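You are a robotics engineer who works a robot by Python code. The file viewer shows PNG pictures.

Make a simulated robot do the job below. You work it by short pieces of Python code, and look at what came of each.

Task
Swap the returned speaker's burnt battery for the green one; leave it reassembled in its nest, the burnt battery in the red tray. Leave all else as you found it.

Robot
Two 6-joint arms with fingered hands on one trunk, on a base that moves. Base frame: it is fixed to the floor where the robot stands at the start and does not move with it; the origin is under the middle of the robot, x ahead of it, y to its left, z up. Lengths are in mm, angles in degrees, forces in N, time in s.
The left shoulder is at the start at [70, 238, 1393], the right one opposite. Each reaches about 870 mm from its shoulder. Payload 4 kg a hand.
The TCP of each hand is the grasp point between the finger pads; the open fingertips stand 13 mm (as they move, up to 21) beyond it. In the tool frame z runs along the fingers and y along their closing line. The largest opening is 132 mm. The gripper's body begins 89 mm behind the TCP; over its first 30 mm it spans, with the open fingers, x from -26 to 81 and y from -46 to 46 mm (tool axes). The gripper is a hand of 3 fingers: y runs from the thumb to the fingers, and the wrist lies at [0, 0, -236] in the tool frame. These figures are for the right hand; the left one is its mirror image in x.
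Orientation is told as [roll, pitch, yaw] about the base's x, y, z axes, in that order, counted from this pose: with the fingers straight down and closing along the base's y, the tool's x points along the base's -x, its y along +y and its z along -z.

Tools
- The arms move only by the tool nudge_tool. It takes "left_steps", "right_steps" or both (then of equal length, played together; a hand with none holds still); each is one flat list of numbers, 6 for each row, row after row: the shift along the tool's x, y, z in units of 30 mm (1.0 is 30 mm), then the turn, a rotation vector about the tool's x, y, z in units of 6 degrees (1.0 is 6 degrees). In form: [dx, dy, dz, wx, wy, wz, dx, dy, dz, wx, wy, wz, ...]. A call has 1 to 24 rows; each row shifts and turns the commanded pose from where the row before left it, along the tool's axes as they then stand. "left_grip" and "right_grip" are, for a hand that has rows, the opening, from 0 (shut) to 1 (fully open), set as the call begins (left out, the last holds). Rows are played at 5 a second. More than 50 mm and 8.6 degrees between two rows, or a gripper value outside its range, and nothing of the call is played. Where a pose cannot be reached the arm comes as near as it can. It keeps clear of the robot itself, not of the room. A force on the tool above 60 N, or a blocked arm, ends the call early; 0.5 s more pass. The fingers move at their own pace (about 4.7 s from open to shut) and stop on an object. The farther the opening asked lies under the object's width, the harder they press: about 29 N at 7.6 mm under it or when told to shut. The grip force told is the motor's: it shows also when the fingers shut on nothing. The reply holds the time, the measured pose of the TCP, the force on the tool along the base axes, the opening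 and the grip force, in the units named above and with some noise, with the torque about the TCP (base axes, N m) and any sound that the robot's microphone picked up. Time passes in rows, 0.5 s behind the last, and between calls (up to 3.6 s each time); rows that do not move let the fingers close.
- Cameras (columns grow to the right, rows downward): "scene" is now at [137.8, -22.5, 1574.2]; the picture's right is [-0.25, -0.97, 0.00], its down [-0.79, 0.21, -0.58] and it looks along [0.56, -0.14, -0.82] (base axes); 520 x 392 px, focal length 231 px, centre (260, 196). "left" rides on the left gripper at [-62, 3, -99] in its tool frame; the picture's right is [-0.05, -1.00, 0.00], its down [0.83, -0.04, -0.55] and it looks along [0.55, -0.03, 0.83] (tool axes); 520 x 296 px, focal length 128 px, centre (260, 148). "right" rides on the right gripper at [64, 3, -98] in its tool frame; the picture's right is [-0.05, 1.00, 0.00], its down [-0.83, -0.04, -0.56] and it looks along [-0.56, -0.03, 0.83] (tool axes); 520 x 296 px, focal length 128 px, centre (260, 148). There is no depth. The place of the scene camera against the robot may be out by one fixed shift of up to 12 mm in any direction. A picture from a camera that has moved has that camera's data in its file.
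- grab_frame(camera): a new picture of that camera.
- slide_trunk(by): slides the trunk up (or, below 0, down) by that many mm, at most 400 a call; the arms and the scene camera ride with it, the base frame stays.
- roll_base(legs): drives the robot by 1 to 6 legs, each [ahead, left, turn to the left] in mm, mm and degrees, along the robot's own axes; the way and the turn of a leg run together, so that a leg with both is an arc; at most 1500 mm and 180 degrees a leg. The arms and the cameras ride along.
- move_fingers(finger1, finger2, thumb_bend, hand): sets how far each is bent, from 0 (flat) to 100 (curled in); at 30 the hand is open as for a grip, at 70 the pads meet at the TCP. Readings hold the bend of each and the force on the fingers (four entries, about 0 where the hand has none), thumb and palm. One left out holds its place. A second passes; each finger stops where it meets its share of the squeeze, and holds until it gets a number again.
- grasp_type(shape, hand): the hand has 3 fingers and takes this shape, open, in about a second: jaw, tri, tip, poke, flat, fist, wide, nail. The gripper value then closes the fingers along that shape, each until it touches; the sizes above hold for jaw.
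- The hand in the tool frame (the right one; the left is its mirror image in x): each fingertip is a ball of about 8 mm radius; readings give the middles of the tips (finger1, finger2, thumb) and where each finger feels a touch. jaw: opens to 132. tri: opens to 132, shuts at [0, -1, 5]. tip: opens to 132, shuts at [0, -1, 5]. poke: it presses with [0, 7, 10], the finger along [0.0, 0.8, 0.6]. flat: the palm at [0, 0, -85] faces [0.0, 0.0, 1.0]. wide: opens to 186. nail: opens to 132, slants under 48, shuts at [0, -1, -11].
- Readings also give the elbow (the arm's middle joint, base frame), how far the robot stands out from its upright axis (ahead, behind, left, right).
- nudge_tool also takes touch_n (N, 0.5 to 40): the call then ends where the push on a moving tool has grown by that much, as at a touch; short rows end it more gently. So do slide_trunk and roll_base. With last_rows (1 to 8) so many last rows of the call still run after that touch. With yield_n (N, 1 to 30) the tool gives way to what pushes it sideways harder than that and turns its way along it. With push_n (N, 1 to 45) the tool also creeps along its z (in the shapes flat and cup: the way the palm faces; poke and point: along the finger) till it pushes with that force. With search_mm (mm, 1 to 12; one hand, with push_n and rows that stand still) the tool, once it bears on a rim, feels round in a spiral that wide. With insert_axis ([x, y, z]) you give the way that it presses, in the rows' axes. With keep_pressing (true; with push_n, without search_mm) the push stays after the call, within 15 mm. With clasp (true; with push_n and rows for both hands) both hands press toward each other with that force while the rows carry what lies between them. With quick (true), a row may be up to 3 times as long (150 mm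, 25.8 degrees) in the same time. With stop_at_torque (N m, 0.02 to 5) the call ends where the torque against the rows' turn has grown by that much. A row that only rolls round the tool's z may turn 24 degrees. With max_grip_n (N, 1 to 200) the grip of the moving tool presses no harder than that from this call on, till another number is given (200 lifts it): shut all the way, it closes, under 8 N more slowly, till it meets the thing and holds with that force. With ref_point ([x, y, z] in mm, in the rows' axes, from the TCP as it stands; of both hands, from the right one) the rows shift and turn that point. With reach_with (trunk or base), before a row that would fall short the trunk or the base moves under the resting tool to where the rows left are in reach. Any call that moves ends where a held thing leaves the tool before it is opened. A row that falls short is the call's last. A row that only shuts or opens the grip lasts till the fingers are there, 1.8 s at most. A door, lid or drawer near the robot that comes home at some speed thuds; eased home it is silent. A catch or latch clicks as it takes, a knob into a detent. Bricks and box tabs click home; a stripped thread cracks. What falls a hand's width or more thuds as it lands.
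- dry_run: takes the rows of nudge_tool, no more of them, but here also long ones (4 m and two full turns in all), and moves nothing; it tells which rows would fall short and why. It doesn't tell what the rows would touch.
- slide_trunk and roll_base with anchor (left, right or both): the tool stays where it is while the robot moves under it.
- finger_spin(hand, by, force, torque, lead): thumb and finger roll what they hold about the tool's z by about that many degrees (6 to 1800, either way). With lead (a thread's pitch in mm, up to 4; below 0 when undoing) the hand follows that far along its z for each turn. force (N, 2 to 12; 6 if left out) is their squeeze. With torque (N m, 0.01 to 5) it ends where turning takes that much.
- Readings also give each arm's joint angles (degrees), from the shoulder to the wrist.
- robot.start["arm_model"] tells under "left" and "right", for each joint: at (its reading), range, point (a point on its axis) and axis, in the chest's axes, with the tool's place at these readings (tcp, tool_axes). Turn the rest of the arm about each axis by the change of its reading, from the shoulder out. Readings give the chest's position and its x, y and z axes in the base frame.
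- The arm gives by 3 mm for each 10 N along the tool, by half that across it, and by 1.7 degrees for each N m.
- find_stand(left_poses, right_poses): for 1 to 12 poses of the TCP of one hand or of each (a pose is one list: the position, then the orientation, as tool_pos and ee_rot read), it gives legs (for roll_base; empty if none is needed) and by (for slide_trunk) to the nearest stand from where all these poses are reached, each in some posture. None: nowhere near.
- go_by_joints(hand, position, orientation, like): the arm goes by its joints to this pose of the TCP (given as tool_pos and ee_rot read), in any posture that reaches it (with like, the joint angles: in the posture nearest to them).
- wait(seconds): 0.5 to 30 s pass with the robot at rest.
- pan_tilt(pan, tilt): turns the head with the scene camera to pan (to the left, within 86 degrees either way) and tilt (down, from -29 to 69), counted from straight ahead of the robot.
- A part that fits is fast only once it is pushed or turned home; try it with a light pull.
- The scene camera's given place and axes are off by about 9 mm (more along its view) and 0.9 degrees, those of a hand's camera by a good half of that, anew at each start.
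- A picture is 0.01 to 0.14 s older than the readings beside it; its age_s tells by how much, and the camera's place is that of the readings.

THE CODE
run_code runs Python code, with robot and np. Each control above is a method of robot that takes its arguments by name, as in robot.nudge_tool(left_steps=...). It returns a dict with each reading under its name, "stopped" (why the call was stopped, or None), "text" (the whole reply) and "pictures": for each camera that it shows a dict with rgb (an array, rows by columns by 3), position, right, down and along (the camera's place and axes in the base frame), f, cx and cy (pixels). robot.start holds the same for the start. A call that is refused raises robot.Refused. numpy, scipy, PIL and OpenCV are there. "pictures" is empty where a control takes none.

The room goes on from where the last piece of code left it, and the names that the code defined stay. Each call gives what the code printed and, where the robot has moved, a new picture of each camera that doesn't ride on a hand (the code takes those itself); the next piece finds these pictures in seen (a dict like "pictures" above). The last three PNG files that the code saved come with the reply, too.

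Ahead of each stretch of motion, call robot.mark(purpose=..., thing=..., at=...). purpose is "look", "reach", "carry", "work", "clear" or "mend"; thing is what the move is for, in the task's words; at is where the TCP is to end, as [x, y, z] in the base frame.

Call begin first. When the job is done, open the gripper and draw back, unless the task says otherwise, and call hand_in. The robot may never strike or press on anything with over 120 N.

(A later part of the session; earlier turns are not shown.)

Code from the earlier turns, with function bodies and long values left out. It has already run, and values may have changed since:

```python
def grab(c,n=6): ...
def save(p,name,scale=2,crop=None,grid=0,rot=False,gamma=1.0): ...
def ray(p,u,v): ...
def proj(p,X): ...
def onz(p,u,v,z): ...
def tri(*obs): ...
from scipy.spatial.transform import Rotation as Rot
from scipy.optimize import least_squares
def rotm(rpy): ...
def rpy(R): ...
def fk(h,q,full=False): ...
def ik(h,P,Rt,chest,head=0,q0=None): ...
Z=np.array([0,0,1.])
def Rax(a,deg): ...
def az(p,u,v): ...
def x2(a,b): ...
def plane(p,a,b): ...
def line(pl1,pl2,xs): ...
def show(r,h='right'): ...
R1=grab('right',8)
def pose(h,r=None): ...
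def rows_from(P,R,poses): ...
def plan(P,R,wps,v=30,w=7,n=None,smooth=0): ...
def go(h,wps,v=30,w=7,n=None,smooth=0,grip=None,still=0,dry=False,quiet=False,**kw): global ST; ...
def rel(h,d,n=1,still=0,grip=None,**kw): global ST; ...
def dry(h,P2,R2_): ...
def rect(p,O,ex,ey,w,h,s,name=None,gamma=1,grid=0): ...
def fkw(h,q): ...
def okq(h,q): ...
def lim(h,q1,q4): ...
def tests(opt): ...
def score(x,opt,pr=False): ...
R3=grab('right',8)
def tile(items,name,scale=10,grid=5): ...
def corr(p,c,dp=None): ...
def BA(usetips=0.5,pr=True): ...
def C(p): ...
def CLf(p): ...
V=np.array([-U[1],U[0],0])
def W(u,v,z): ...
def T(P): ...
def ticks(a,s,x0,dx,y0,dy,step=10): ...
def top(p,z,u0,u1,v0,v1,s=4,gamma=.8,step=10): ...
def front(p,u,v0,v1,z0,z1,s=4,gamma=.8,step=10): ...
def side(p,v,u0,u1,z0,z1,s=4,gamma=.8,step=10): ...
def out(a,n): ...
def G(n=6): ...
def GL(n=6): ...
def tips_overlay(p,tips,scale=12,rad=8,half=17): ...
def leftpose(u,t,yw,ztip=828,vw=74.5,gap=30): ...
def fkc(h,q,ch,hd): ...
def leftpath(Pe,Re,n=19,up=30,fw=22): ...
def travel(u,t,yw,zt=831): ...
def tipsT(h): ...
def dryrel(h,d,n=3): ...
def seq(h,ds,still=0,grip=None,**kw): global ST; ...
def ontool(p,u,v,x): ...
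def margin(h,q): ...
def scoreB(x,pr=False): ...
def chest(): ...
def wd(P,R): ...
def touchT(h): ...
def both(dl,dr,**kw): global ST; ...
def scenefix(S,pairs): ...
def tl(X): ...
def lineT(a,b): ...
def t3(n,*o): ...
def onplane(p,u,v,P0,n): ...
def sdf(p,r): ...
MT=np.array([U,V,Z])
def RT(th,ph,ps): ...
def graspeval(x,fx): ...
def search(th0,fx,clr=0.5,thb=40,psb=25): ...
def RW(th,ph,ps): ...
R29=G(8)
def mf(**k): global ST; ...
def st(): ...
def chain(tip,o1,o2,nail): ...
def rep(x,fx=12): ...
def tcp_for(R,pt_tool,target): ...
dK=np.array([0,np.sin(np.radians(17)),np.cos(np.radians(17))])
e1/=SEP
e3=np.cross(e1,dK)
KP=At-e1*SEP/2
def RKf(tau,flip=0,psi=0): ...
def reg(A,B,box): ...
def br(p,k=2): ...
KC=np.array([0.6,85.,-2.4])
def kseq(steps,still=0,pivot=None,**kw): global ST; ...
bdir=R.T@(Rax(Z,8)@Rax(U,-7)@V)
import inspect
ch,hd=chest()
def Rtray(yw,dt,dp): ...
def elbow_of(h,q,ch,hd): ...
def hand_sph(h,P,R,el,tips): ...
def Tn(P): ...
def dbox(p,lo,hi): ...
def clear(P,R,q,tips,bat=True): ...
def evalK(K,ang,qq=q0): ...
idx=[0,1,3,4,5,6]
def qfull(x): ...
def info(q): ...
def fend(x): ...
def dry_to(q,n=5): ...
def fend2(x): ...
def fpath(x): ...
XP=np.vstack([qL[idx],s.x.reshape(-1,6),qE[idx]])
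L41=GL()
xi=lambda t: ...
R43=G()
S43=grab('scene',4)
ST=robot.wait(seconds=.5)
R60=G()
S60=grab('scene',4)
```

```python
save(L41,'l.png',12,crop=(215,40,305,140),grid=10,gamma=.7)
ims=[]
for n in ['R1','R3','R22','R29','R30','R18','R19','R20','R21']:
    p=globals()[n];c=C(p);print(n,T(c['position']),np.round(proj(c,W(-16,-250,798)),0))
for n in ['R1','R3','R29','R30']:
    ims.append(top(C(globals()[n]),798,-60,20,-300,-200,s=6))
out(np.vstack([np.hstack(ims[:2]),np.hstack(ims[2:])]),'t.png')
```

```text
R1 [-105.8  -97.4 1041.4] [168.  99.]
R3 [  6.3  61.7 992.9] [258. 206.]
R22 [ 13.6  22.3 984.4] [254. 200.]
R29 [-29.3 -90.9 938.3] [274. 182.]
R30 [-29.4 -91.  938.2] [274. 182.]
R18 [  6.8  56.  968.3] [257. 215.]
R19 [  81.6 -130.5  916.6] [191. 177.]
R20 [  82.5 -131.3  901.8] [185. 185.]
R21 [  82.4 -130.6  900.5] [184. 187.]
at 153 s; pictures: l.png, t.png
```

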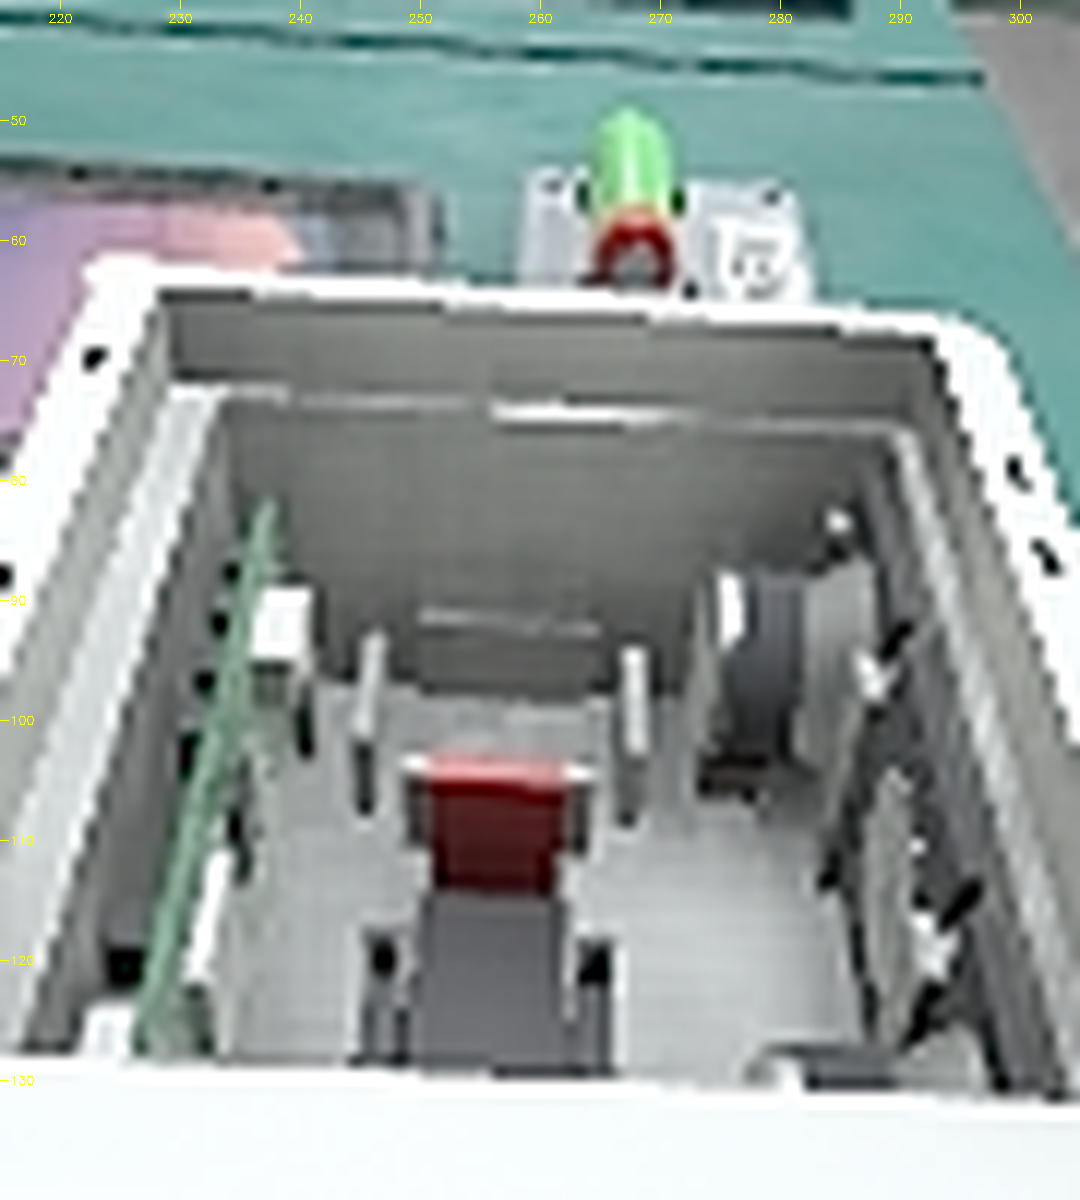

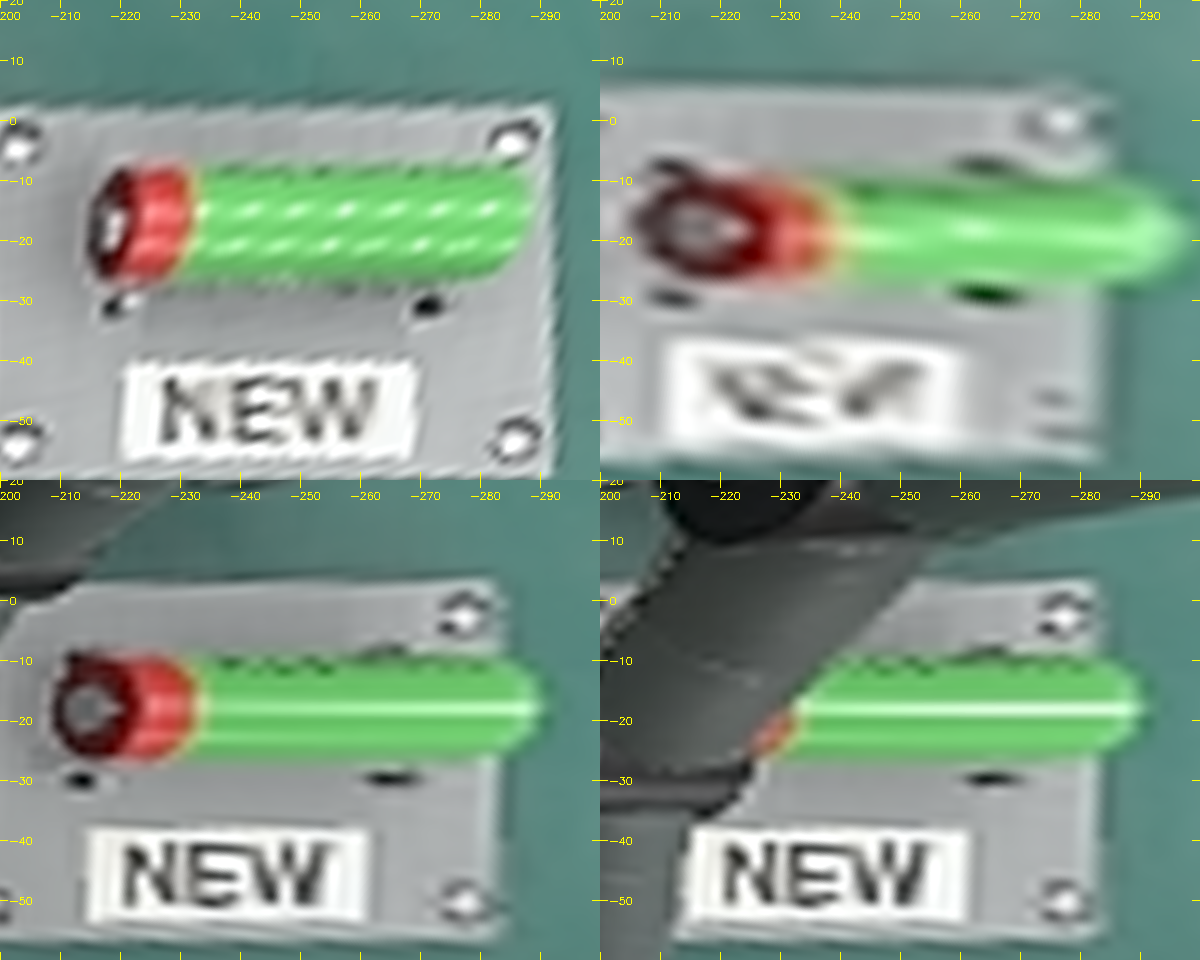

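```python
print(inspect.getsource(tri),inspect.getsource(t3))
np.set_printoptions(precision=2,suppress=True)
print(bdir,e1,e3,dK,KP)
# red end face centre
c1,c3,c29=C(R1),C(R3),C(R29)
obs=[(c1,*proj(c1,W(-17.5,-218.5,798))),(c3,*proj(c3,W(-18,-216.5,798))),(c29,*proj(c29,W(-17.8,-215.3,798))),(CLf(L41),267.7,61.8)]
print(T(tri(obs)[0]) if isinstance(tri(obs),tuple) else T(tri(obs)))
for tau in (9,12,15):
    Rk=RKf(tau,180);P=tcp_for(Rk,KP,W(-18,-250,797))
    print(tau,[ (Tn(P+Rk@np.array(t))[0]-[-18,-250,797]).round(1).tolist() for t in ([11.8,100.8,-11.5],[-12,74,5],[11.9,94.4,-7.7],[-12.4,77.9,4.5],[6.8,92.6,-7.2],[-7.3,84.6,1.1])],(MT@Rk@bdir))
    print('   thumb',T(P+Rk@np.array([0,-75,4])),'cam',T(P+Rk@np.array([64,3,-98])))
    for z in (0,20,40,60): print('   ',z,ik('right',P+Z*z,Rk,*chest(),[10,10,0,90,0,-100,60]))
print(ST['right_fingertips'],ST['right_joint angles'])
```

```text
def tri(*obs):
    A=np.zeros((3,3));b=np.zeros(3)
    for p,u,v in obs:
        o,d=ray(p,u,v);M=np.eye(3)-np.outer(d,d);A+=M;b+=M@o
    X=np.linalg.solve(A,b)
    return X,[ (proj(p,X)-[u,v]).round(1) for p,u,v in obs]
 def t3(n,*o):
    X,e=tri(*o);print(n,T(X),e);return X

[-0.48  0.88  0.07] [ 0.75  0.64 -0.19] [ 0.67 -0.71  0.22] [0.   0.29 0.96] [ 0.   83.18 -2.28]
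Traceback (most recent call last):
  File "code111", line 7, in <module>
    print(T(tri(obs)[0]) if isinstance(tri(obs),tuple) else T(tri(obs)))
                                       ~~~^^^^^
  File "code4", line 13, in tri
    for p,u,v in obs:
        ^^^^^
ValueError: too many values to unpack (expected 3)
at 153 s; pictures: none, as the robot has not moved
```

```python
t3('red end',*obs)
for tau in (9,12,15):
    Rk=RKf(tau,180);P=tcp_for(Rk,KP,W(-18,-250,797))
    print(tau,[ (Tn(P+Rk@np.array(t))[0]-[-18,-250,797]).round(1).tolist() for t in ([11.8,100.8,-11.5],[-12,74,5],[11.9,94.4,-7.7],[-12.4,77.9,4.5],[6.8,92.6,-7.2],[-7.3,84.6,1.1])],(MT@Rk@bdir))
    print('   thumb',T(P+Rk@np.array([0,-75,4])),'cam',T(P+Rk@np.array([64,3,-98])))
    for z in (0,20,40,60): print('   ',z,ik('right',P+Z*z,Rk,*chest(),[10,10,0,90,0,-100,60]))
print(ST['right_fingertips'],ST['right_joint angles'])
tile([(R29,(255,165,295,205),14),(R1,(150,80,190,120),14)],'t.png')
```

```text
red end [ -17.87 -217.25  797.84] [array([ 0.7, -0.1]), array([0.1, 0.1]), array([-0.1,  0.9]), array([-0.1,  0.3])]
9 [[22.1, -6.7, 0.2], [-16.7, 0.2, -1.7], [17.2, -1.3, -0.8], [-14.5, -3.0, -2.7], [12.2, -3.3, 0.0], [-5.7, -5.1, -2.8]] [ 0.14 -0.93 -0.34]
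   thumb [-112.27 -135.66  852.68] cam [  15.21 -171.08  908.16]
    0 (array([   5.39,   33.02,    0.  ,   86.37,   49.5 , -110.08,   61.45]), 0.0)
    20 (array([   5.33,   34.81,    0.  ,   89.44,   52.18, -112.01,   63.94]), 0.0)
    40 (array([   5.47,   36.66,    0.  ,   92.24,   55.  , -113.79,   66.45]), 0.0)
    60 (array([   5.51,   38.83,    0.  ,   94.98,   58.31, -115.  ,   69.08]), 1.3)
12 [[22.1, -6.7, -0.9], [-16.7, 0.2, -0.8], [17.1, -1.3, -1.7], [-14.7, -3.0, -1.9], [12.2, -3.3, -0.6], [-5.8, -5.1, -2.5]] [ 0.12 -0.93 -0.35]
   thumb [-109.23 -135.66  857.54] cam [  20.98 -171.08  906.27]
    0 (array([   8.2 ,   31.69,    0.  ,   82.98,   48.13, -113.29,   60.6 ]), 0.0)
    20 (array([   7.87,   33.54,    0.  ,   86.28,   51.09, -115.  ,   63.15]), 1.5)
    40 (array([   6.56,   36.45,    0.  ,   90.08,   55.58, -115.  ,   66.14]), 8.3)
    60 (array([   5.55,   39.54,    0.  ,   93.62,   60.15, -115.  ,   69.23]), 13.6)
15 [[22.0, -6.7, -2.1], [-16.8, 0.2, 0.1], [17.0, -1.3, -2.6], [-14.7, -3.0, -1.2], [12.1, -3.3, -1.2], [-6.0, -5.1, -2.2]] [ 0.1  -0.93 -0.36]
   thumb [-105.93 -135.66  862.23] cam [  26.65 -171.08  904.08]
    0 (array([  10.23,   30.94,    0.  ,   79.75,   47.45, -115.  ,   59.77]), 5.4)
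    20 (array([   8.38,   33.77,    0.  ,   84.21,   52.11, -115.  ,   62.84]), 14.1)
    40 (array([   6.74,   36.93,    0.  ,   88.54,   57.03, -115.  ,   66.16]), 20.9)
    60 (array([   5.5 ,   40.23,    0.  ,   92.44,   61.94, -115.  ,   69.51]), 25.9)
[[11.8, 100.8, -11.5], [-11.5, 81.0, 2.7], [-0.2, -74.8, 4.0]] [42.3, -14.9, 0.0, 30.8, -9.7, -31.7, -117.8]
at 153 s; pictures: t.png
```

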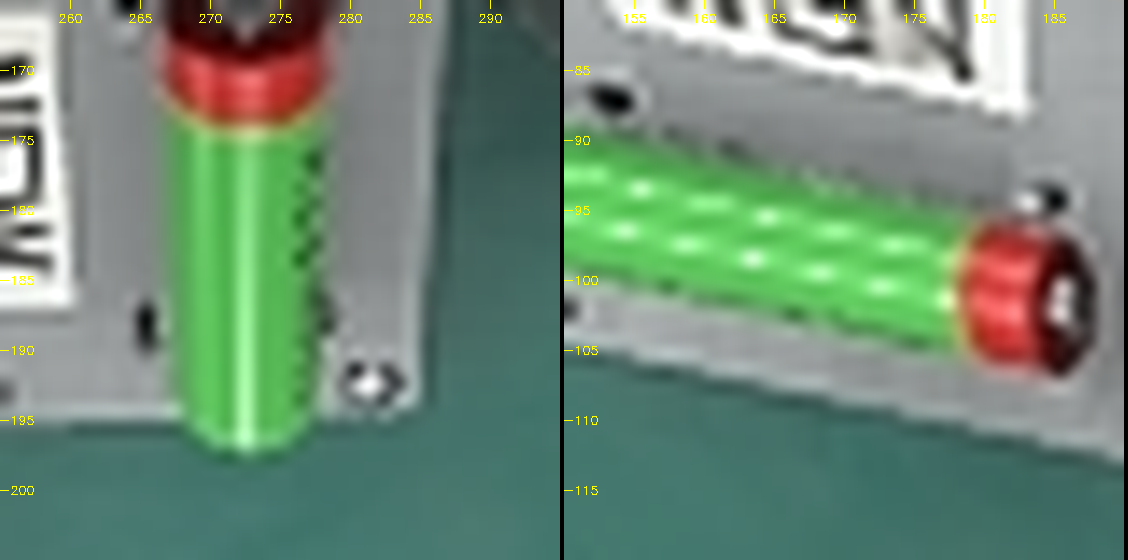

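```python
ch,hd=chest();tipsR=[[11.8,100.8,-11.5],[-12,74,5],[0,-75,4]]
GB=W(-17.9,-249.8,797.5)
Rp=RKf(9,180)
KG=np.array([0.6,85,-2.4])+0*e3
Ppick=tcp_for(Rp,KG,GB+Z*2.5+V*2.5)     # contacts lie ~2.5 mm beyond K along the battery
Ppre=Ppick+Z*26
qPre,e=ik('right',Ppre,Rp,ch,hd,[5,35,0,89,52,-112,64]);print(qPre,e)
def info2(q):
    P,R=fkc('right',q,ch,hd);return P,R,Tn(P+R@KC)[0],margin('right',q),clear(P,R,q,tipsR,bat=False)
A=XP[7];Aprev=XP[8];M=27
xs0=np.array([A+(qPre[idx]-A)*f for f in np.linspace(0,1,M+1)[1:-1]])
def fp(x):
    X=np.vstack([Aprev,A,x.reshape(-1,6),qPre[idx]]);r=[];Ps=[];Rs=[];pos=lambda a:max(a,0)
    for i,xx in enumerate(X):
        P,R,K,m,c=info2(qfull(xx));Ps.append(P);Rs.append(R)
        if 1<i<len(X)-1: r+=[4*pos(2.5-m),pos(26-c[0]),pos(20-c[1]),pos(22-c[2]),pos(min(45,34+5*(len(X)-1-i))-c[4])]
    Ps=np.array(Ps+[Ps[-1]-Z*5]);dw=np.array([np.degrees(Rot.from_matrix(b@a.T).as_rotvec()) for a,b in zip(Rs,Rs[1:])])
    return np.r_[r,dw[1:].ravel()*1.0,np.diff(dw,axis=0).ravel()*.6,np.diff(Ps,2,axis=0).ravel()*.5,np.diff(Ps,axis=0).ravel()*.12]
s=least_squares(fp,xs0.ravel(),max_nfev=14)
XB=np.vstack([A,s.x.reshape(-1,6),qPre[idx]])
for xx in XB:
    P,R,K,m,c=info2(qfull(xx));cam=P+R@np.array([64,3,-98]);d=R.T@(W(5,16,806)-cam);print(xx.round(0).tolist(),T(P).round(0),K.round(0),round(m,1),c.round(0),'cam',T(cam).round(0))
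```

```text
[   5.17   35.3     0.     91.42   53.3  -113.06   65.59] 0.0
[29.0, -10.0, 81.0, 7.0, -78.0, -144.0] [174. 142. 942.] [ 99. 178. 922.] 3.4 [ 37. 115.  17.  99. 130.] cam [113.  53. 987.]
[26.0, -10.0, 88.0, 6.0, -83.0, -138.0] [158. 121. 955.] [ 86. 164. 939.] 2.7 [ 28. 118.  29. 119. 147.] cam [  90.   38. 1002.]
[23.0, -10.0, 95.0, 4.0, -87.0, -130.0] [144. 101. 964.] [ 77. 153. 952.] 2.5 [ 26. 123.  48. 136. 161.] cam [  68.   26. 1011.]
[21.0, -9.0, 99.0, 2.0, -90.0, -123.0] [131.  83. 969.] [ 71. 143. 960.] 2.5 [ 26. 126.  65. 149. 170.] cam [  47.   16. 1018.]
[19.0, -9.0, 103.0, 0.0, -92.0, -116.0] [118.  65. 971.] [ 67. 133. 966.] 2.5 [ 27. 128.  81. 159. 176.] cam [  29.    9. 1021.]
[17.0, -8.0, 106.0, -2.0, -94.0, -109.0] [107.  48. 970.] [ 65. 122. 968.] 2.8 [ 29. 126.  97. 168. 179.] cam [  13.    3. 1023.]
[16.0, -8.0, 109.0, -3.0, -96.0, -101.0] [ 96.  32. 968.] [ 63. 111. 969.] 3.5 [ 32. 122. 112. 175. 175.] cam [  -2.   -2. 1023.]
[14.0, -7.0, 111.0, -4.0, -98.0, -94.0] [ 85.  17. 964.] [ 63.  99. 968.] 4.9 [ 36. 116. 126. 182. 169.] cam [ -14.   -6. 1022.]
[13.0, -6.0, 112.0, -5.0, -100.0, -87.0] [ 75.   1. 959.] [ 64.  86. 965.] 7.1 [ 40. 103. 140. 188. 162.] cam [ -24.   -9. 1021.]
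[12.0, -4.0, 113.0, -6.0, -102.0, -79.0] [ 65. -14. 953.] [ 66.  71. 961.] 9.9 [ 47.  92. 147. 192. 154.] cam [ -33.  -12. 1018.]
[11.0, -3.0, 114.0, -5.0, -104.0, -71.0] [ 55. -28. 947.] [ 67.  56. 956.] 11.5 [ 56.  87. 144. 196. 146.] cam [ -39.  -16. 1015.]
[10.0, -1.0, 114.0, -5.0, -105.0, -63.0] [ 45. -42. 940.] [ 69.  39. 950.] 9.7 [ 67.  84. 141. 202. 138.] cam [ -44.  -20. 1012.]
[9.0, 1.0, 114.0, -3.0, -107.0, -55.0] [ 36. -56. 932.] [ 70.  21. 944.] 8.0 [ 81.  82. 138. 210. 130.] cam [ -47.  -24. 1008.]
[8.0, 4.0, 114.0, -1.0, -109.0, -46.0] [ 26. -70. 925.] [ 71.   2. 936.] 6.4 [ 91.  81. 136. 220. 123.] cam [ -49.  -29. 1005.]
[8.0, 7.0, 114.0, 2.0, -110.0, -38.0] [ 17. -83. 917.] [ 71. -18. 928.] 5.0 [ 93.  72. 133. 232. 115.] cam [ -49.  -35. 1001.]
[7.0, 10.0, 114.0, 5.0, -111.0, -29.0] [  8. -96. 910.] [ 70. -39. 920.] 3.9 [ 97.  63. 132. 247. 109.] cam [-48. -41. 997.]
[6.0, 13.0, 113.0, 9.0, -112.0, -20.0] [  -1. -109.  903.] [ 69. -61. 912.] 3.1 [105.  53. 131. 263. 103.] cam [-46. -49. 992.]
[5.0, 16.0, 112.0, 14.0, -112.0, -11.0] [  -9. -121.  896.] [ 66. -82. 903.] 2.6 [117.  49. 128. 281.  97.] cam [-43. -58. 988.]
[5.0, 19.0, 111.0, 18.0, -113.0, -2.0] [ -18. -132.  889.] [  62. -104.  895.] 2.5 [132.  53. 125. 301.  93.] cam [-40. -67. 984.]
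[4.0, 22.0, 110.0, 23.0, -113.0, 7.0] [ -26. -142.  884.] [  57. -125.  886.] 2.5 [149.  55. 123. 321.  89.] cam [-36. -77. 981.]
[3.0, 25.0, 108.0, 28.0, -113.0, 16.0] [ -34. -152.  879.] [  51. -146.  878.] 2.5 [167.  64. 122. 342.  81.] cam [-31. -88. 977.]
[3.0, 28.0, 107.0, 32.0, -113.0, 24.0] [ -41. -160.  875.] [  43. -165.  870.] 2.5 [186.  77. 123. 351.  73.] cam [-25. -98. 973.]
[3.0, 30.0, 105.0, 37.0, -113.0, 32.0] [ -48. -167.  872.] [  35. -183.  862.] 2.5 [192.  94. 125. 356.  66.] cam [ -19. -110.  969.]
[3.0, 32.0, 103.0, 41.0, -113.0, 39.0] [ -54. -174.  869.] [  25. -200.  855.] 2.5 [195.  99. 128. 362.  59.] cam [ -13. -121.  965.]
[3.0, 33.0, 101.0, 45.0, -113.0, 46.0] [ -60. -179.  866.] [  15. -215.  847.] 2.5 [197.  98. 132. 368.  53.] cam [  -6. -133.  960.]
[3.0, 35.0, 98.0, 48.0, -113.0, 53.0] [ -64. -183.  864.] [   4. -228.  840.] 2.5 [193.  94. 137. 375.  47.] cam [   0. -145.  954.]
[4.0, 35.0, 95.0, 51.0, -113.0, 60.0] [ -67. -185.  861.] [  -7. -239.  833.] 2.5 [188.  89. 143. 381.  41.] cam [   7. -157.  947.]
[5.0, 35.0, 91.0, 53.0, -113.0, 66.0] [ -69. -186.  857.] [ -18. -247.  826.] 1.9 [181.  81. 148. 386.  35.] cam [  14. -167.  938.]
at 153 s; pictures: none, as the robot has not moved
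```

```python
P,R=pose('right')
w1=[(P+Z*9-V*1.5,R)]+[fkc('right',qfull(XP[i]),ch,hd) for i in (11,10,9,8)]+[fkc('right',qfull(x),ch,hd) for x in XB[:19]]
rows=rows_from(P,R,w1);a=np.array(rows).reshape(-1,6);print(len(a),(np.linalg.norm(a[:,:3],axis=1)*30).round(0),(np.linalg.norm(a[:,3:],axis=1)*6).round(1))
d=robot.dry_run(right_steps=rows)['text'];print(d)
if 'every row' in d and (np.linalg.norm(a[:,3:],axis=1)*6).max()<8.55:
    robot.mark(purpose='reach',thing='green battery',at=[float(x) for x in Ppick])
    ST=robot.nudge_tool(right_steps=rows);show(ST,'right');print(ST['right_fingertips'],ST['right_bend'],ST['right_joint angles'])
    R61=G();save(R61,'r.png',2.5);S61=grab('scene',4);save(S61,'s.png',5,crop=(160,120,400,260))
```

```text
24 [ 9. 13. 29. 33. 36. 35. 30. 26. 23. 22. 20. 20. 19. 19. 19. 19. 19. 18.
 18. 18. 17. 17. 16. 15.] [0.  4.2 5.3 4.5 3.2 1.7 6.  7.4 7.8 7.9 7.9 7.9 7.9 7.9 7.9 7.9 7.9 7.9
 7.9 7.9 7.9 7.9 7.9 7.9]
every row is in reach
right fingertips at the last pose, as now bent (base frame): [[719.0, -269.0, 902.0], [706.0, -297.0, 888.0], [551.0, -317.0, 881.0]]
t 157.9 stop None | pos [623.4, -301.6, 887.5] rot [2.1, -2.5, -78.6] F [-0.7, -0.2, -0.2] T [0.0, -0.01, -0.03] gap 161.5 gf 0.0 ff [0.1, 0.0, 0.0, 0.0, 0.1, 0.0]
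     left_touch : [[-11.7, 52.2, 6.4], [12.3, 52.4, 5.0], [0.0, -56.5, 0.1]]
     right joints allow a turn about the tool's z of : [170.0, -170.0]
[[11.8, 100.8, -11.5], [-11.6, 79.5, 3.8], [-0.2, -74.8, 4.0]] [4.0, 24.0, 19.0] [3.2, 19.6, 0.0, 112.6, 18.7, -112.2, -0.3]
at 158 s; pictures: scene, r.png, s.png
```

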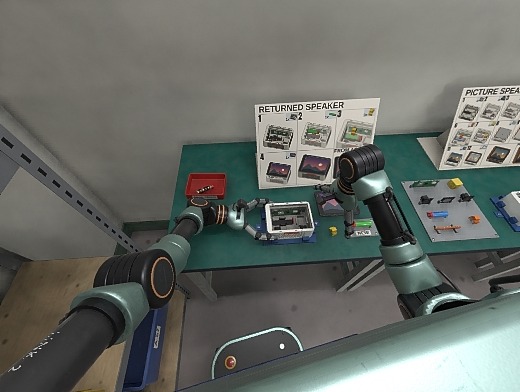

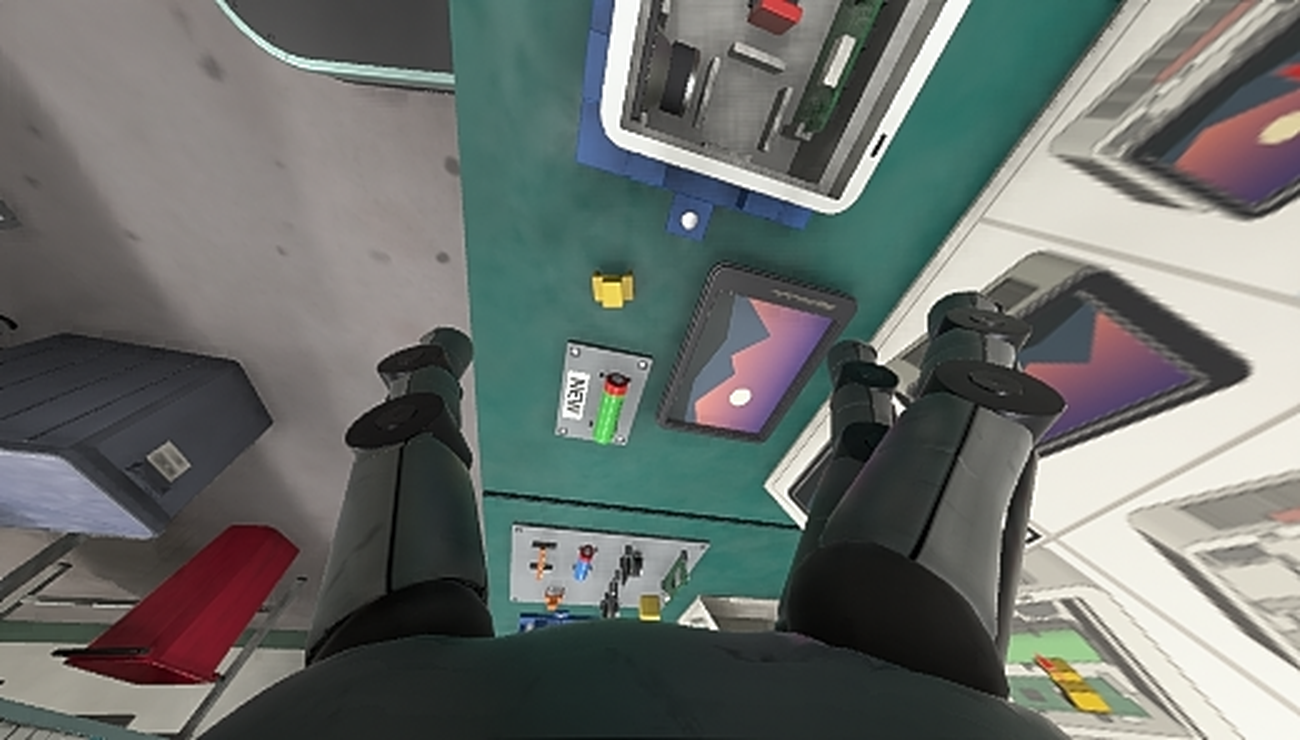

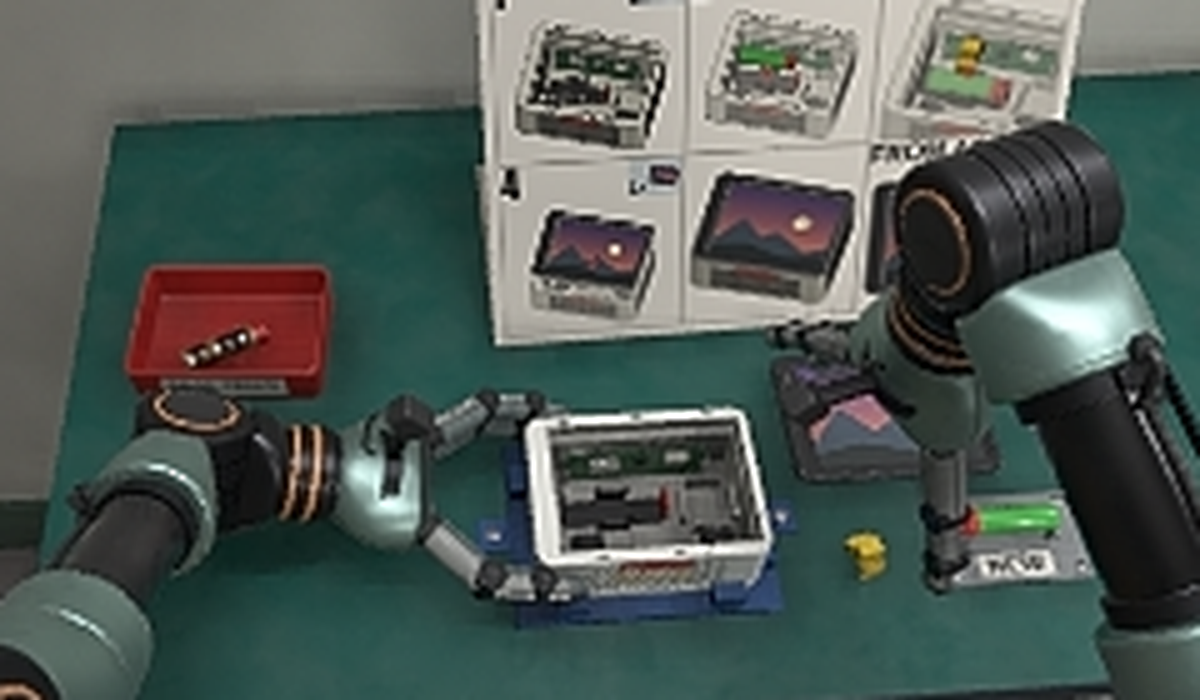

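```python
c61=C(R61)
t3('red end',*obs,(c61,618.5/2.5,380/2.5))
mf(finger2=32)
P,R=pose('right')
w2=[fkc('right',qfull(x),ch,hd) for x in XB[19:-1]]+[(Ppre,Rp),(Ppre-Z*4,Rp)]
rows=rows_from(P,R,w2);a=np.array(rows).reshape(-1,6);print((np.linalg.norm(a[:,3:],axis=1)*6).round(1))
ST=robot.nudge_tool(right_steps=rows);show(ST,'right');print(ST['right_fingertips'],ST['right_bend'],ST['right_joint angles'],tipsT('right'))
R62=G();save(R62,'r.png',2.5);out(top(C(R62),797.5,-60,20,-300,-200,s=8),'t.png');L62=GL();save(L62,'l.png',14,crop=(235,20,305,75),grid=10)
```

```text
red end [ -17.91 -217.4   797.8 ] [array([ 0.7, -0.1]), array([0.1, 0.2]), array([-0.1,  1. ]), array([-0.1,  0.3]), array([ 0.1, -0.1])]
mf {'finger2': 32} None bend [4.0, 32.0, 20.0] tips [[11.8, 100.8, -11.5], [-12.2, 71.6, 4.3], [-0.2, -74.8, 4.0]] ff [0.1, 0.0, 0.1, 0.1, 0.0, 0.0] F [0.04, 0.09, -0.04] None
   tcp [ -20.69 -129.13  886.6 ] touch [] tips [[70.8, -85.9, 900.9], [51.3, -118.4, 885.2], [-91.4, -152.9, 880.1]]
[7.4 8.  8.1 8.1 8.1 8.1 8.2 8.2 8.2 0. ]
t 161.9 stop None | pos [569.7, -352.9, 853.4] rot [-23.0, -6.6, -144.5] F [-0.4, -0.7, -0.4] T [0.01, 0.0, 0.02] gap 161.5 gf 0.0 ff [0.0, 0.1, 0.0, 0.0, 0.0, 0.0]
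     left_touch : [[-11.7, 51.7, 5.9], [12.4, 53.1, 5.6], [-0.1, -55.9, 0.8]]
     right joints allow a turn about the tool's z of : [100.0, -230.0]
[[11.8, 100.8, -11.5], [-12.2, 71.6, 4.3], [-0.2, -74.8, 4.0]] [4.0, 32.0, 20.0] [4.5, 35.6, 0.0, 91.9, 53.6, -112.4, 65.6] [[   2.51 -254.51  823.43]
 [ -37.61 -246.21  823.08]
 [-114.13 -133.89  878.8 ]]
at 162 s; pictures: scene, r.png, t.png, l.png
```

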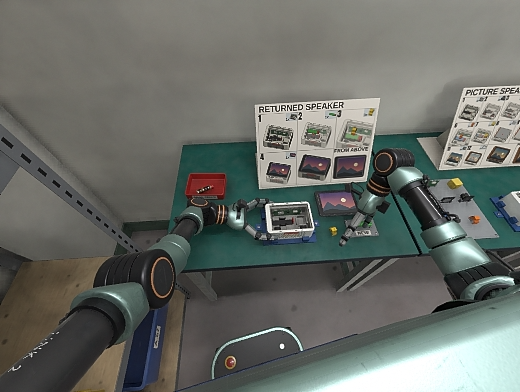

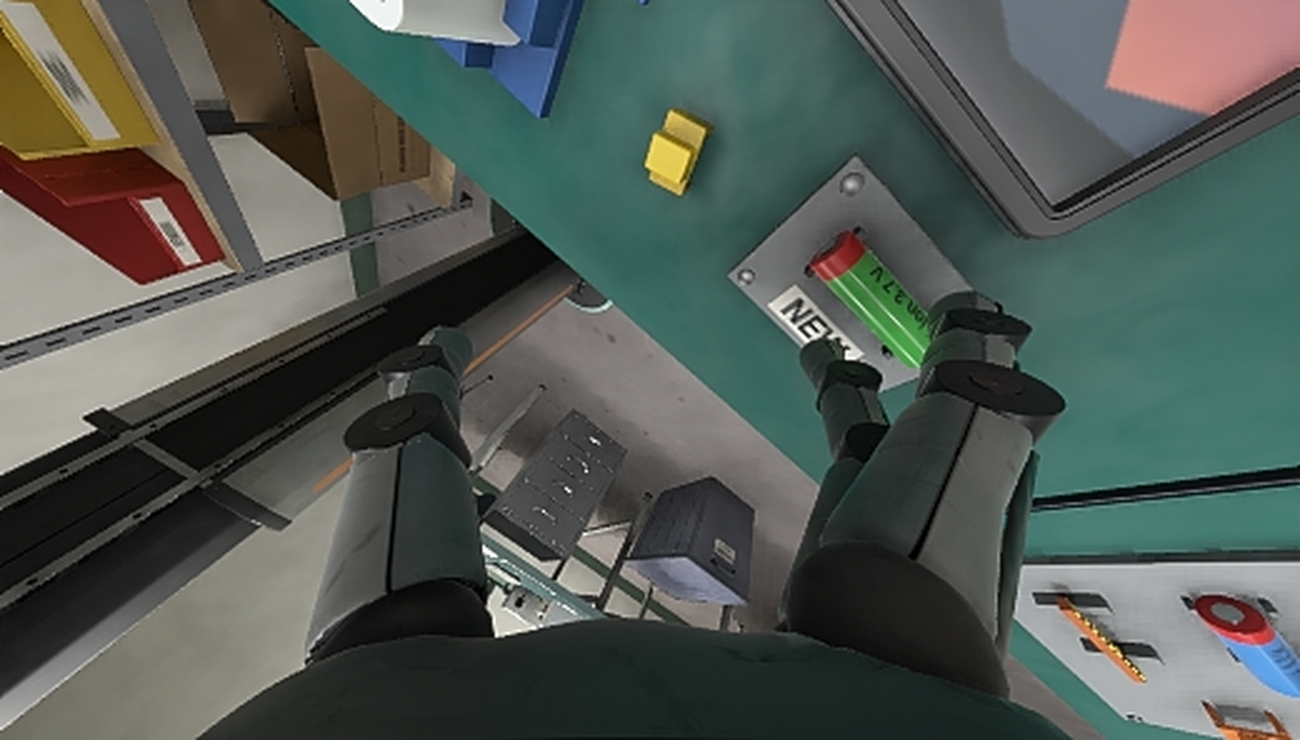

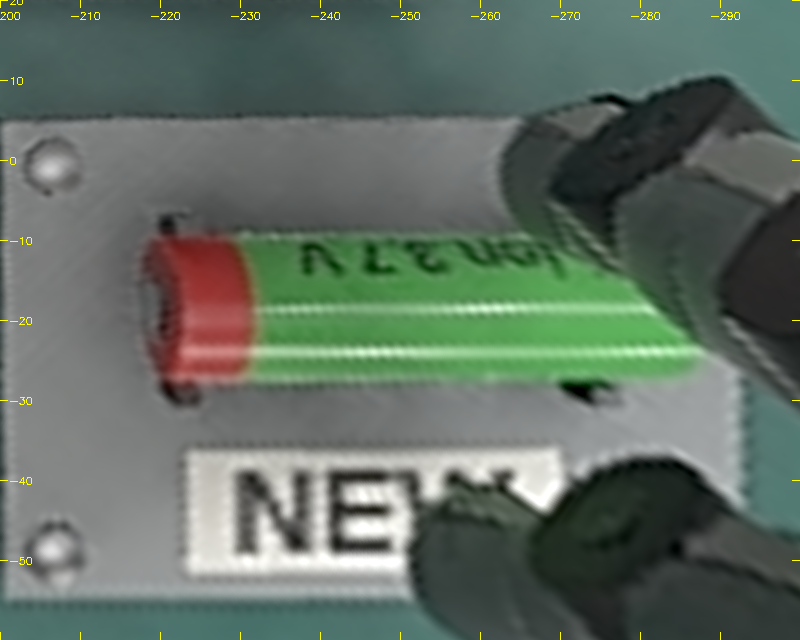

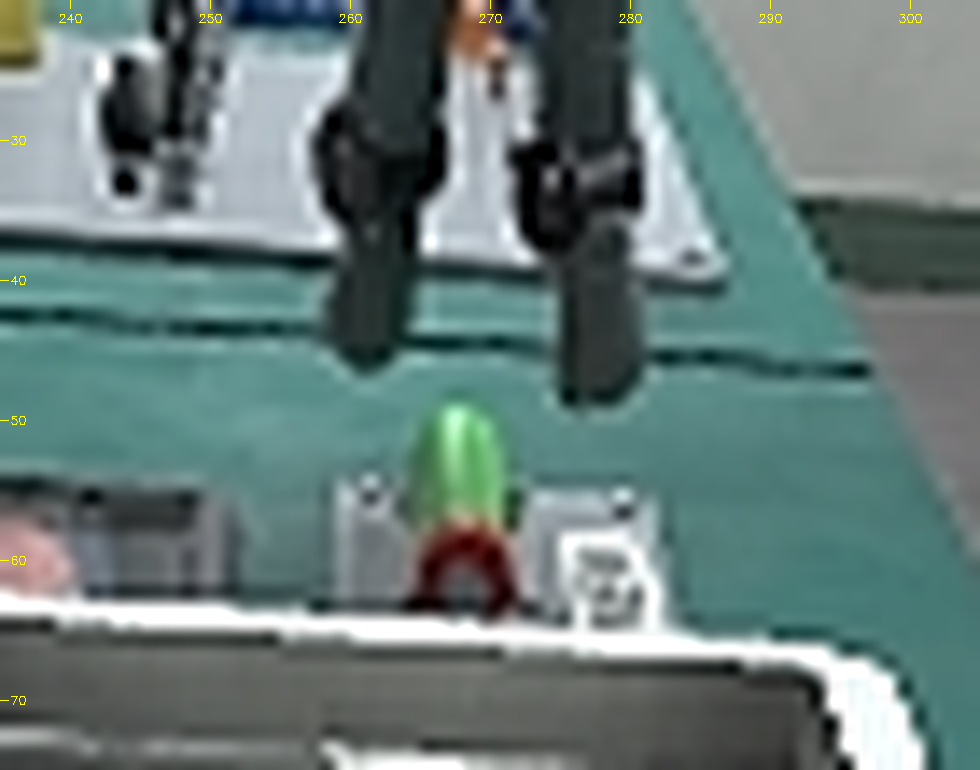

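```python
P,R=pose('right');print(T(P+R@KG))
go('right',[(tcp_for(Rp,KG,W(-18.2,-248,810)),Rp),(tcp_for(Rp,KG,W(-18.2,-248,796.5)),Rp)],v=4,touch_n=2)
P,R=pose('right');print('K',T(P+R@KG),tipsT('right').round(1).tolist(),touchT('right'))
R63=G();save(R63,'r.png',6,crop=(290,70,440,190),grid=10);L63=GL();save(L63,'l.png',14,crop=(235,20,305,75),grid=10)
```

```text
[ -18.07 -248.71  822.53]
t 163.6 stop None | pos [570.5, -351.4, 827.1] rot [-23.0, -6.6, -144.4] F [0.0, -0.3, 0.5] T [-0.01, 0.03, 0.01] gap 161.5 gf 0.1 ff [0.0, 0.0, 0.1, 0.0, 0.1, 0.0]
     left_touch : [[-12.6, 51.9, 6.4], [11.9, 52.2, 6.1], [0.0, -56.1, -0.3]]
     right joints allow a turn about the tool's z of : [110.0, -230.0]
K [ -17.34 -247.04  796.23] [[3.2, -252.8, 797.1], [-36.9, -244.6, 796.8], [-113.6, -132.4, 852.5]] []
at 164 s; pictures: scene, r.png, l.png
```

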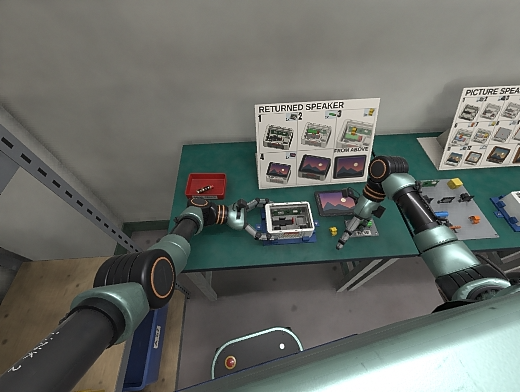

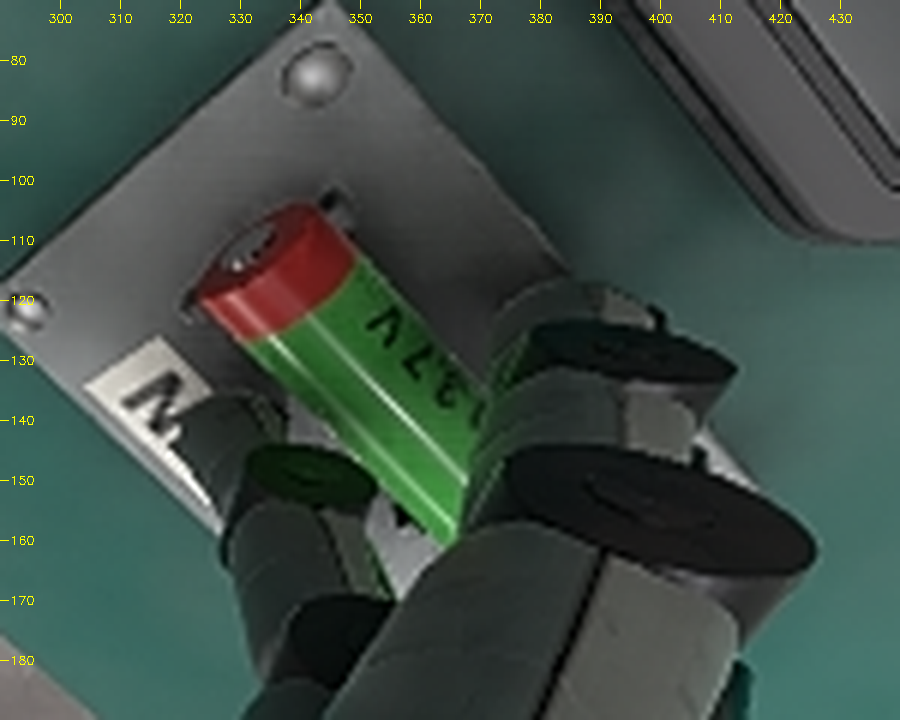

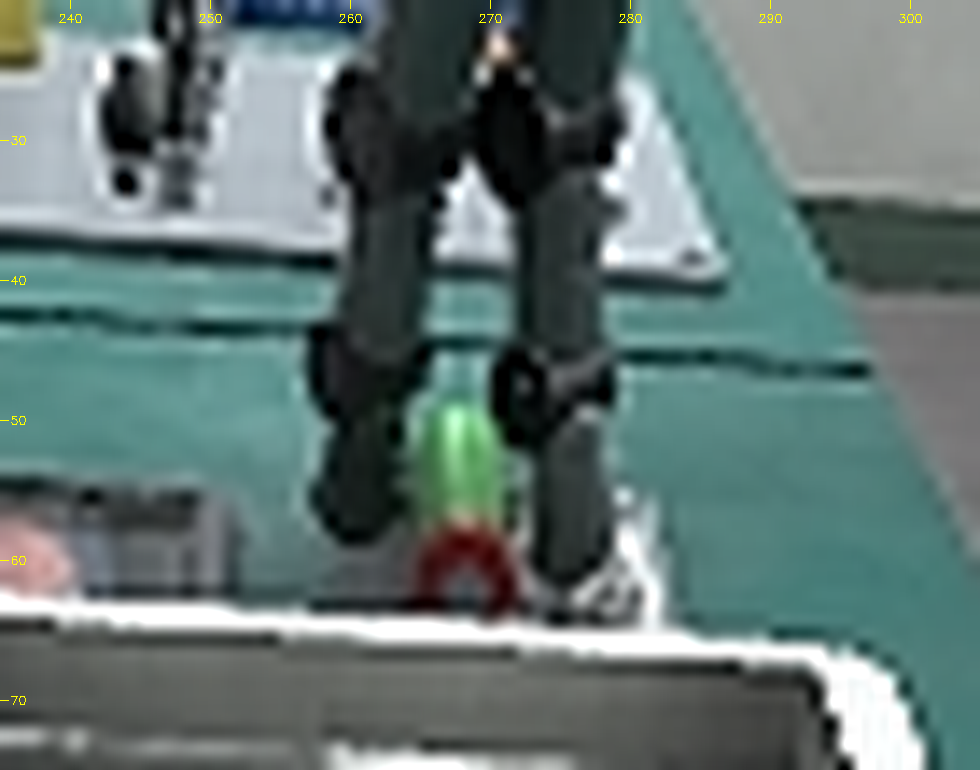

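```python
mf(finger1=22,finger2=22)
ST=robot.wait(seconds=.5);print(ST['right_bend'],ST['right_finger forces'],ST['right_fingertips'],ST['right_touch'],ST.get('heard'),ST['right_mean force'],touchT('right'))
R64=G();save(R64,'r.png',6,crop=(290,70,440,190),grid=10)
```

```text
mf {'finger1': 22, 'finger2': 22} None bend [12.0, 31.0, 22.0] tips [[12.8, 91.6, -3.1], [-12.0, 72.6, 5.5], [-0.2, -74.8, 4.0]] ff [9.4, 9.6, 0.0, 0.1, 0.0, 0.0] F [-0.44, -0.42, 0.45] None
   tcp [ -68.   -186.65  827.6 ] touch [array([  -8.97, -246.69,  794.34]), array([ -27.61, -249.22,  794.3 ]), None] tips [[-3.8, -244.1, 793.7], [-36.1, -245.2, 796.0], [-113.4, -132.6, 852.8]]
[12.0, 30.0, 23.0] [10.1, 10.6, 0.0, 0.0, 0.0, 0.0] [[12.8, 91.6, -3.1], [-12.2, 74.0, 5.3], [-0.2, -74.8, 4.0]] [[7.5, 89.3, -5.0], [-7.0, 81.3, 2.7], None] None [-0.72, 0.15, 1.16] [array([  -8.76, -246.31,  796.94]), array([ -26.73, -248.59,  794.64]), None]
at 165 s; pictures: scene, r.png
```

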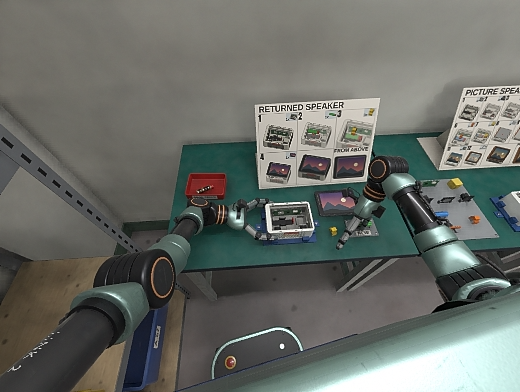

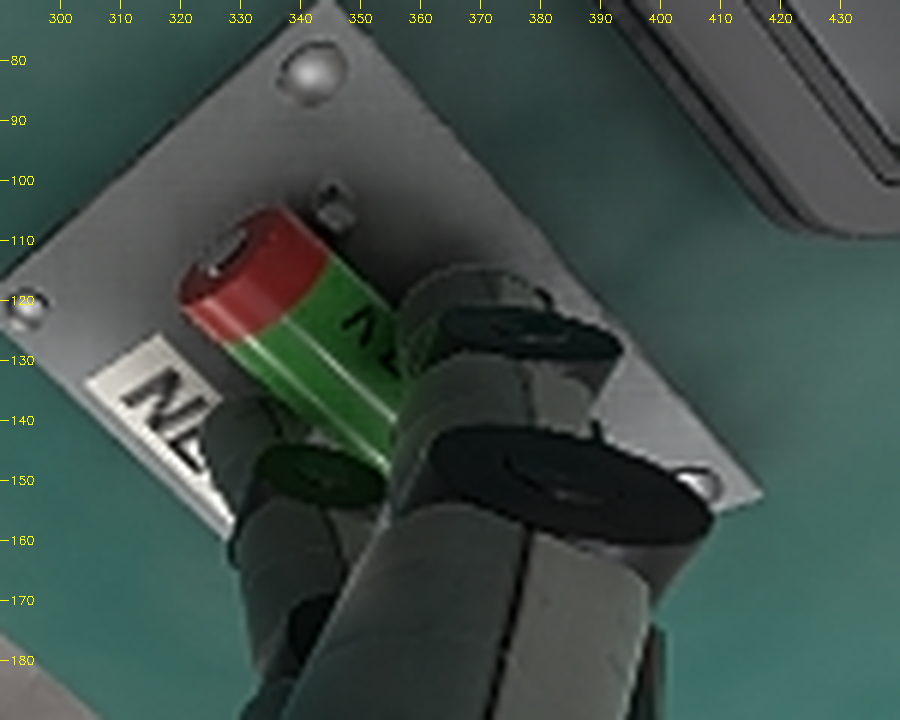

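```python
ch,hd=chest();P,R=pose('right');tipsR=ST['right_fingertips']
KB=R.T@(W(-19.5,-250.5,796.5)-P);print(KB)
Rs0=RKf(9,0)
Pover=tcp_for(Rs0,KB,W(5,16.5,860));qO,e=ik('right',Pover,Rs0,ch,hd,[5,5,0,100,0,-90,-117]);print(qO,e,margin('right',qO))
Pa=P+Z*18;qA,e=ik('right',Pa,R,ch,hd,ST['right_joint angles']);print(qA,e)
M=22
def info3(q):
    P,R=fkc('right',q,ch,hd);c=clear(P,R,q,tipsR,bat=False)
    t=Tn(np.array([P+R@(KB+e3*s) for s in (-26,0,26)]))
    c[1]=min(c[1],(dbox(t,(-54,-75,700),(55,75,843))-11).min());c[4]=min(c[4],t[:,2].min()-791)
    return P,R,t[1],margin('right',q),c
xs0=np.array([qA[idx]+(qO[idx]-qA[idx])*f for f in np.linspace(0,1,M+1)[1:-1]])
def fp(x):
    X=np.vstack([qA[idx],x.reshape(-1,6),qO[idx]]);r=[];Ps=[];Rs=[];pos=lambda a:max(a,0)
    for i,xx in enumerate(X):
        P,R,K,m,c=info3(qfull(xx));Ps.append(K);Rs.append(R)
        if 0<i<M: r+=[4*pos(2.5-m),pos(24-c[0]),pos(min(22,8+5*(M-i))-c[1]),pos(22-c[2]),pos(min(45,24+6*i)-c[4])]
    Ps=np.array([Ps[0]-[0,0,9]]+Ps+[Ps[-1]-[0,0,5]]);dw=np.array([np.degrees(Rot.from_matrix(b@a.T).as_rotvec()) for a,b in zip(Rs,Rs[1:])])
    return np.r_[r,dw.ravel()*1.0,20*np.maximum(np.linalg.norm(dw,axis=1)-8.4,0),np.diff(dw,axis=0).ravel()*.6,np.diff(Ps,2,axis=0).ravel()*.5,np.diff(Ps,axis=0).ravel()*.12]
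s=least_squares(fp,xs0.ravel(),max_nfev=20)
XC=np.vstack([qA[idx],s.x.reshape(-1,6),qO[idx]])
for xx in XC:
    P_,R_,K,m,c=info3(qfull(xx));print(xx.round(0).tolist(),K.round(0),round(m,1),c.round(0))
w3=[(P+Z*7,R)]+[fkc('right',qfull(x),ch,hd) for x in XC]
rows=rows_from(P,R,w3);a=np.array(rows).reshape(-1,6);print(len(a),(np.linalg.norm(a[:,:3],axis=1)*30).round(0),(np.linalg.norm(a[:,3:],axis=1)*6).round(2))
print(robot.dry_run(right_steps=rows)['text'])
```

```text
[-3.16 86.18 -1.87]
[   8.35  -10.36    0.    104.48  -26.43  -93.96 -126.26] 0.0 -1.9194375092402396
[   5.3    33.85    0.     89.74   51.13 -112.     64.02] 0.0
[5.0, 34.0, 90.0, 51.0, -112.0, 64.0] [ -19. -250.  814.] 3.0 [178.  77. 146. 383.  22.]
[3.0, 35.0, 94.0, 51.0, -112.0, 58.0] [ -19. -248.  822.] 2.5 [196.  99. 151. 385.  30.]
[1.0, 36.0, 98.0, 50.0, -113.0, 51.0] [ -19. -244.  829.] 2.5 [214. 111. 156. 388.  37.]
[-1.0, 37.0, 101.0, 48.0, -113.0, 45.0] [ -19. -239.  835.] 2.5 [212. 113. 160. 391.  42.]
[-3.0, 38.0, 104.0, 46.0, -113.0, 38.0] [ -18. -232.  839.] 2.5 [210. 114. 163. 394.  46.]
[-4.0, 38.0, 106.0, 44.0, -113.0, 30.0] [ -17. -223.  843.] 2.5 [208. 114. 166. 398.  49.]
[-5.0, 37.0, 109.0, 41.0, -113.0, 23.0] [ -15. -213.  846.] 2.5 [207. 110. 168. 401.  52.]
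[-6.0, 36.0, 110.0, 38.0, -113.0, 15.0] [ -14. -202.  850.] 2.5 [207. 100. 171. 403.  55.]
[-6.0, 35.0, 112.0, 34.0, -113.0, 6.0] [ -12. -190.  853.] 2.5 [207.  89. 173. 392.  58.]
[-6.0, 34.0, 113.0, 30.0, -113.0, -3.0] [ -10. -177.  856.] 2.5 [199.  76. 175. 380.  61.]
[-6.0, 32.0, 114.0, 26.0, -113.0, -12.0] [  -9. -163.  860.] 2.5 [187.  63. 177. 369.  64.]
[-5.0, 30.0, 115.0, 22.0, -113.0, -21.0] [  -7. -148.  864.] 2.5 [174.  51. 175. 357.  68.]
[-4.0, 27.0, 116.0, 17.0, -113.0, -31.0] [  -5. -132.  867.] 2.5 [161.  39. 174. 345.  71.]
[-3.0, 23.0, 116.0, 12.0, -113.0, -41.0] [  -3. -116.  871.] 2.5 [148.  28. 172. 331.  75.]
[-1.0, 20.0, 116.0, 7.0, -113.0, -51.0] [ -2. -98. 875.] 2.5 [135.  22. 171. 318.  79.]
[1.0, 15.0, 115.0, 1.0, -112.0, -62.0] [ -0. -81. 878.] 2.6 [121.  22. 169. 304.  82.]
[3.0, 10.0, 115.0, -5.0, -112.0, -73.0] [  1. -63. 880.] 3.4 [108.  22. 168. 290.  85.]
[4.0, 6.0, 113.0, -11.0, -110.0, -84.0] [  2. -45. 881.] 5.0 [ 96.  23. 166. 276.  86.]
[6.0, 1.0, 112.0, -16.0, -108.0, -93.0] [  3. -28. 881.] 7.3 [ 85.  23. 163. 264.  86.]
[7.0, -2.0, 110.0, -20.0, -105.0, -102.0] [  4. -13. 878.] 10.1 [ 72.  22. 160. 249.  85.]
[8.0, -6.0, 108.0, -22.0, -102.0, -111.0] [  5.   0. 874.] 7.5 [ 59.  18. 143. 234.  81.]
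[8.0, -8.0, 106.0, -24.0, -98.0, -119.0] [  5.  10. 868.] 2.5 [ 47.  12. 125. 221.  75.]
[8.0, -10.0, 104.0, -26.0, -94.0, -126.0] [  5.  17. 860.] -1.9 [ 38.   4. 110. 212.  67.]
24 [ 7. 11. 13. 11.  8.  6.  4.  2.  2.  4.  6.  8. 11. 13. 15. 17. 19. 20.
 21. 22. 22. 21. 19. 17.] [0.   0.   8.4  8.4  8.4  8.4  8.4  8.4  8.4  8.4  8.4  8.41 8.38 8.33
 8.27 8.19 8.11 8.11 8.11 8.11 8.11 8.1  8.11 8.16]
every row is in reach
right fingertips at the last pose, as now bent (base frame): [[651.0, -163.0, 858.0], [682.0, -165.0, 860.0], [746.0, -288.0, 917.0]]
at 165 s; pictures: scene
```

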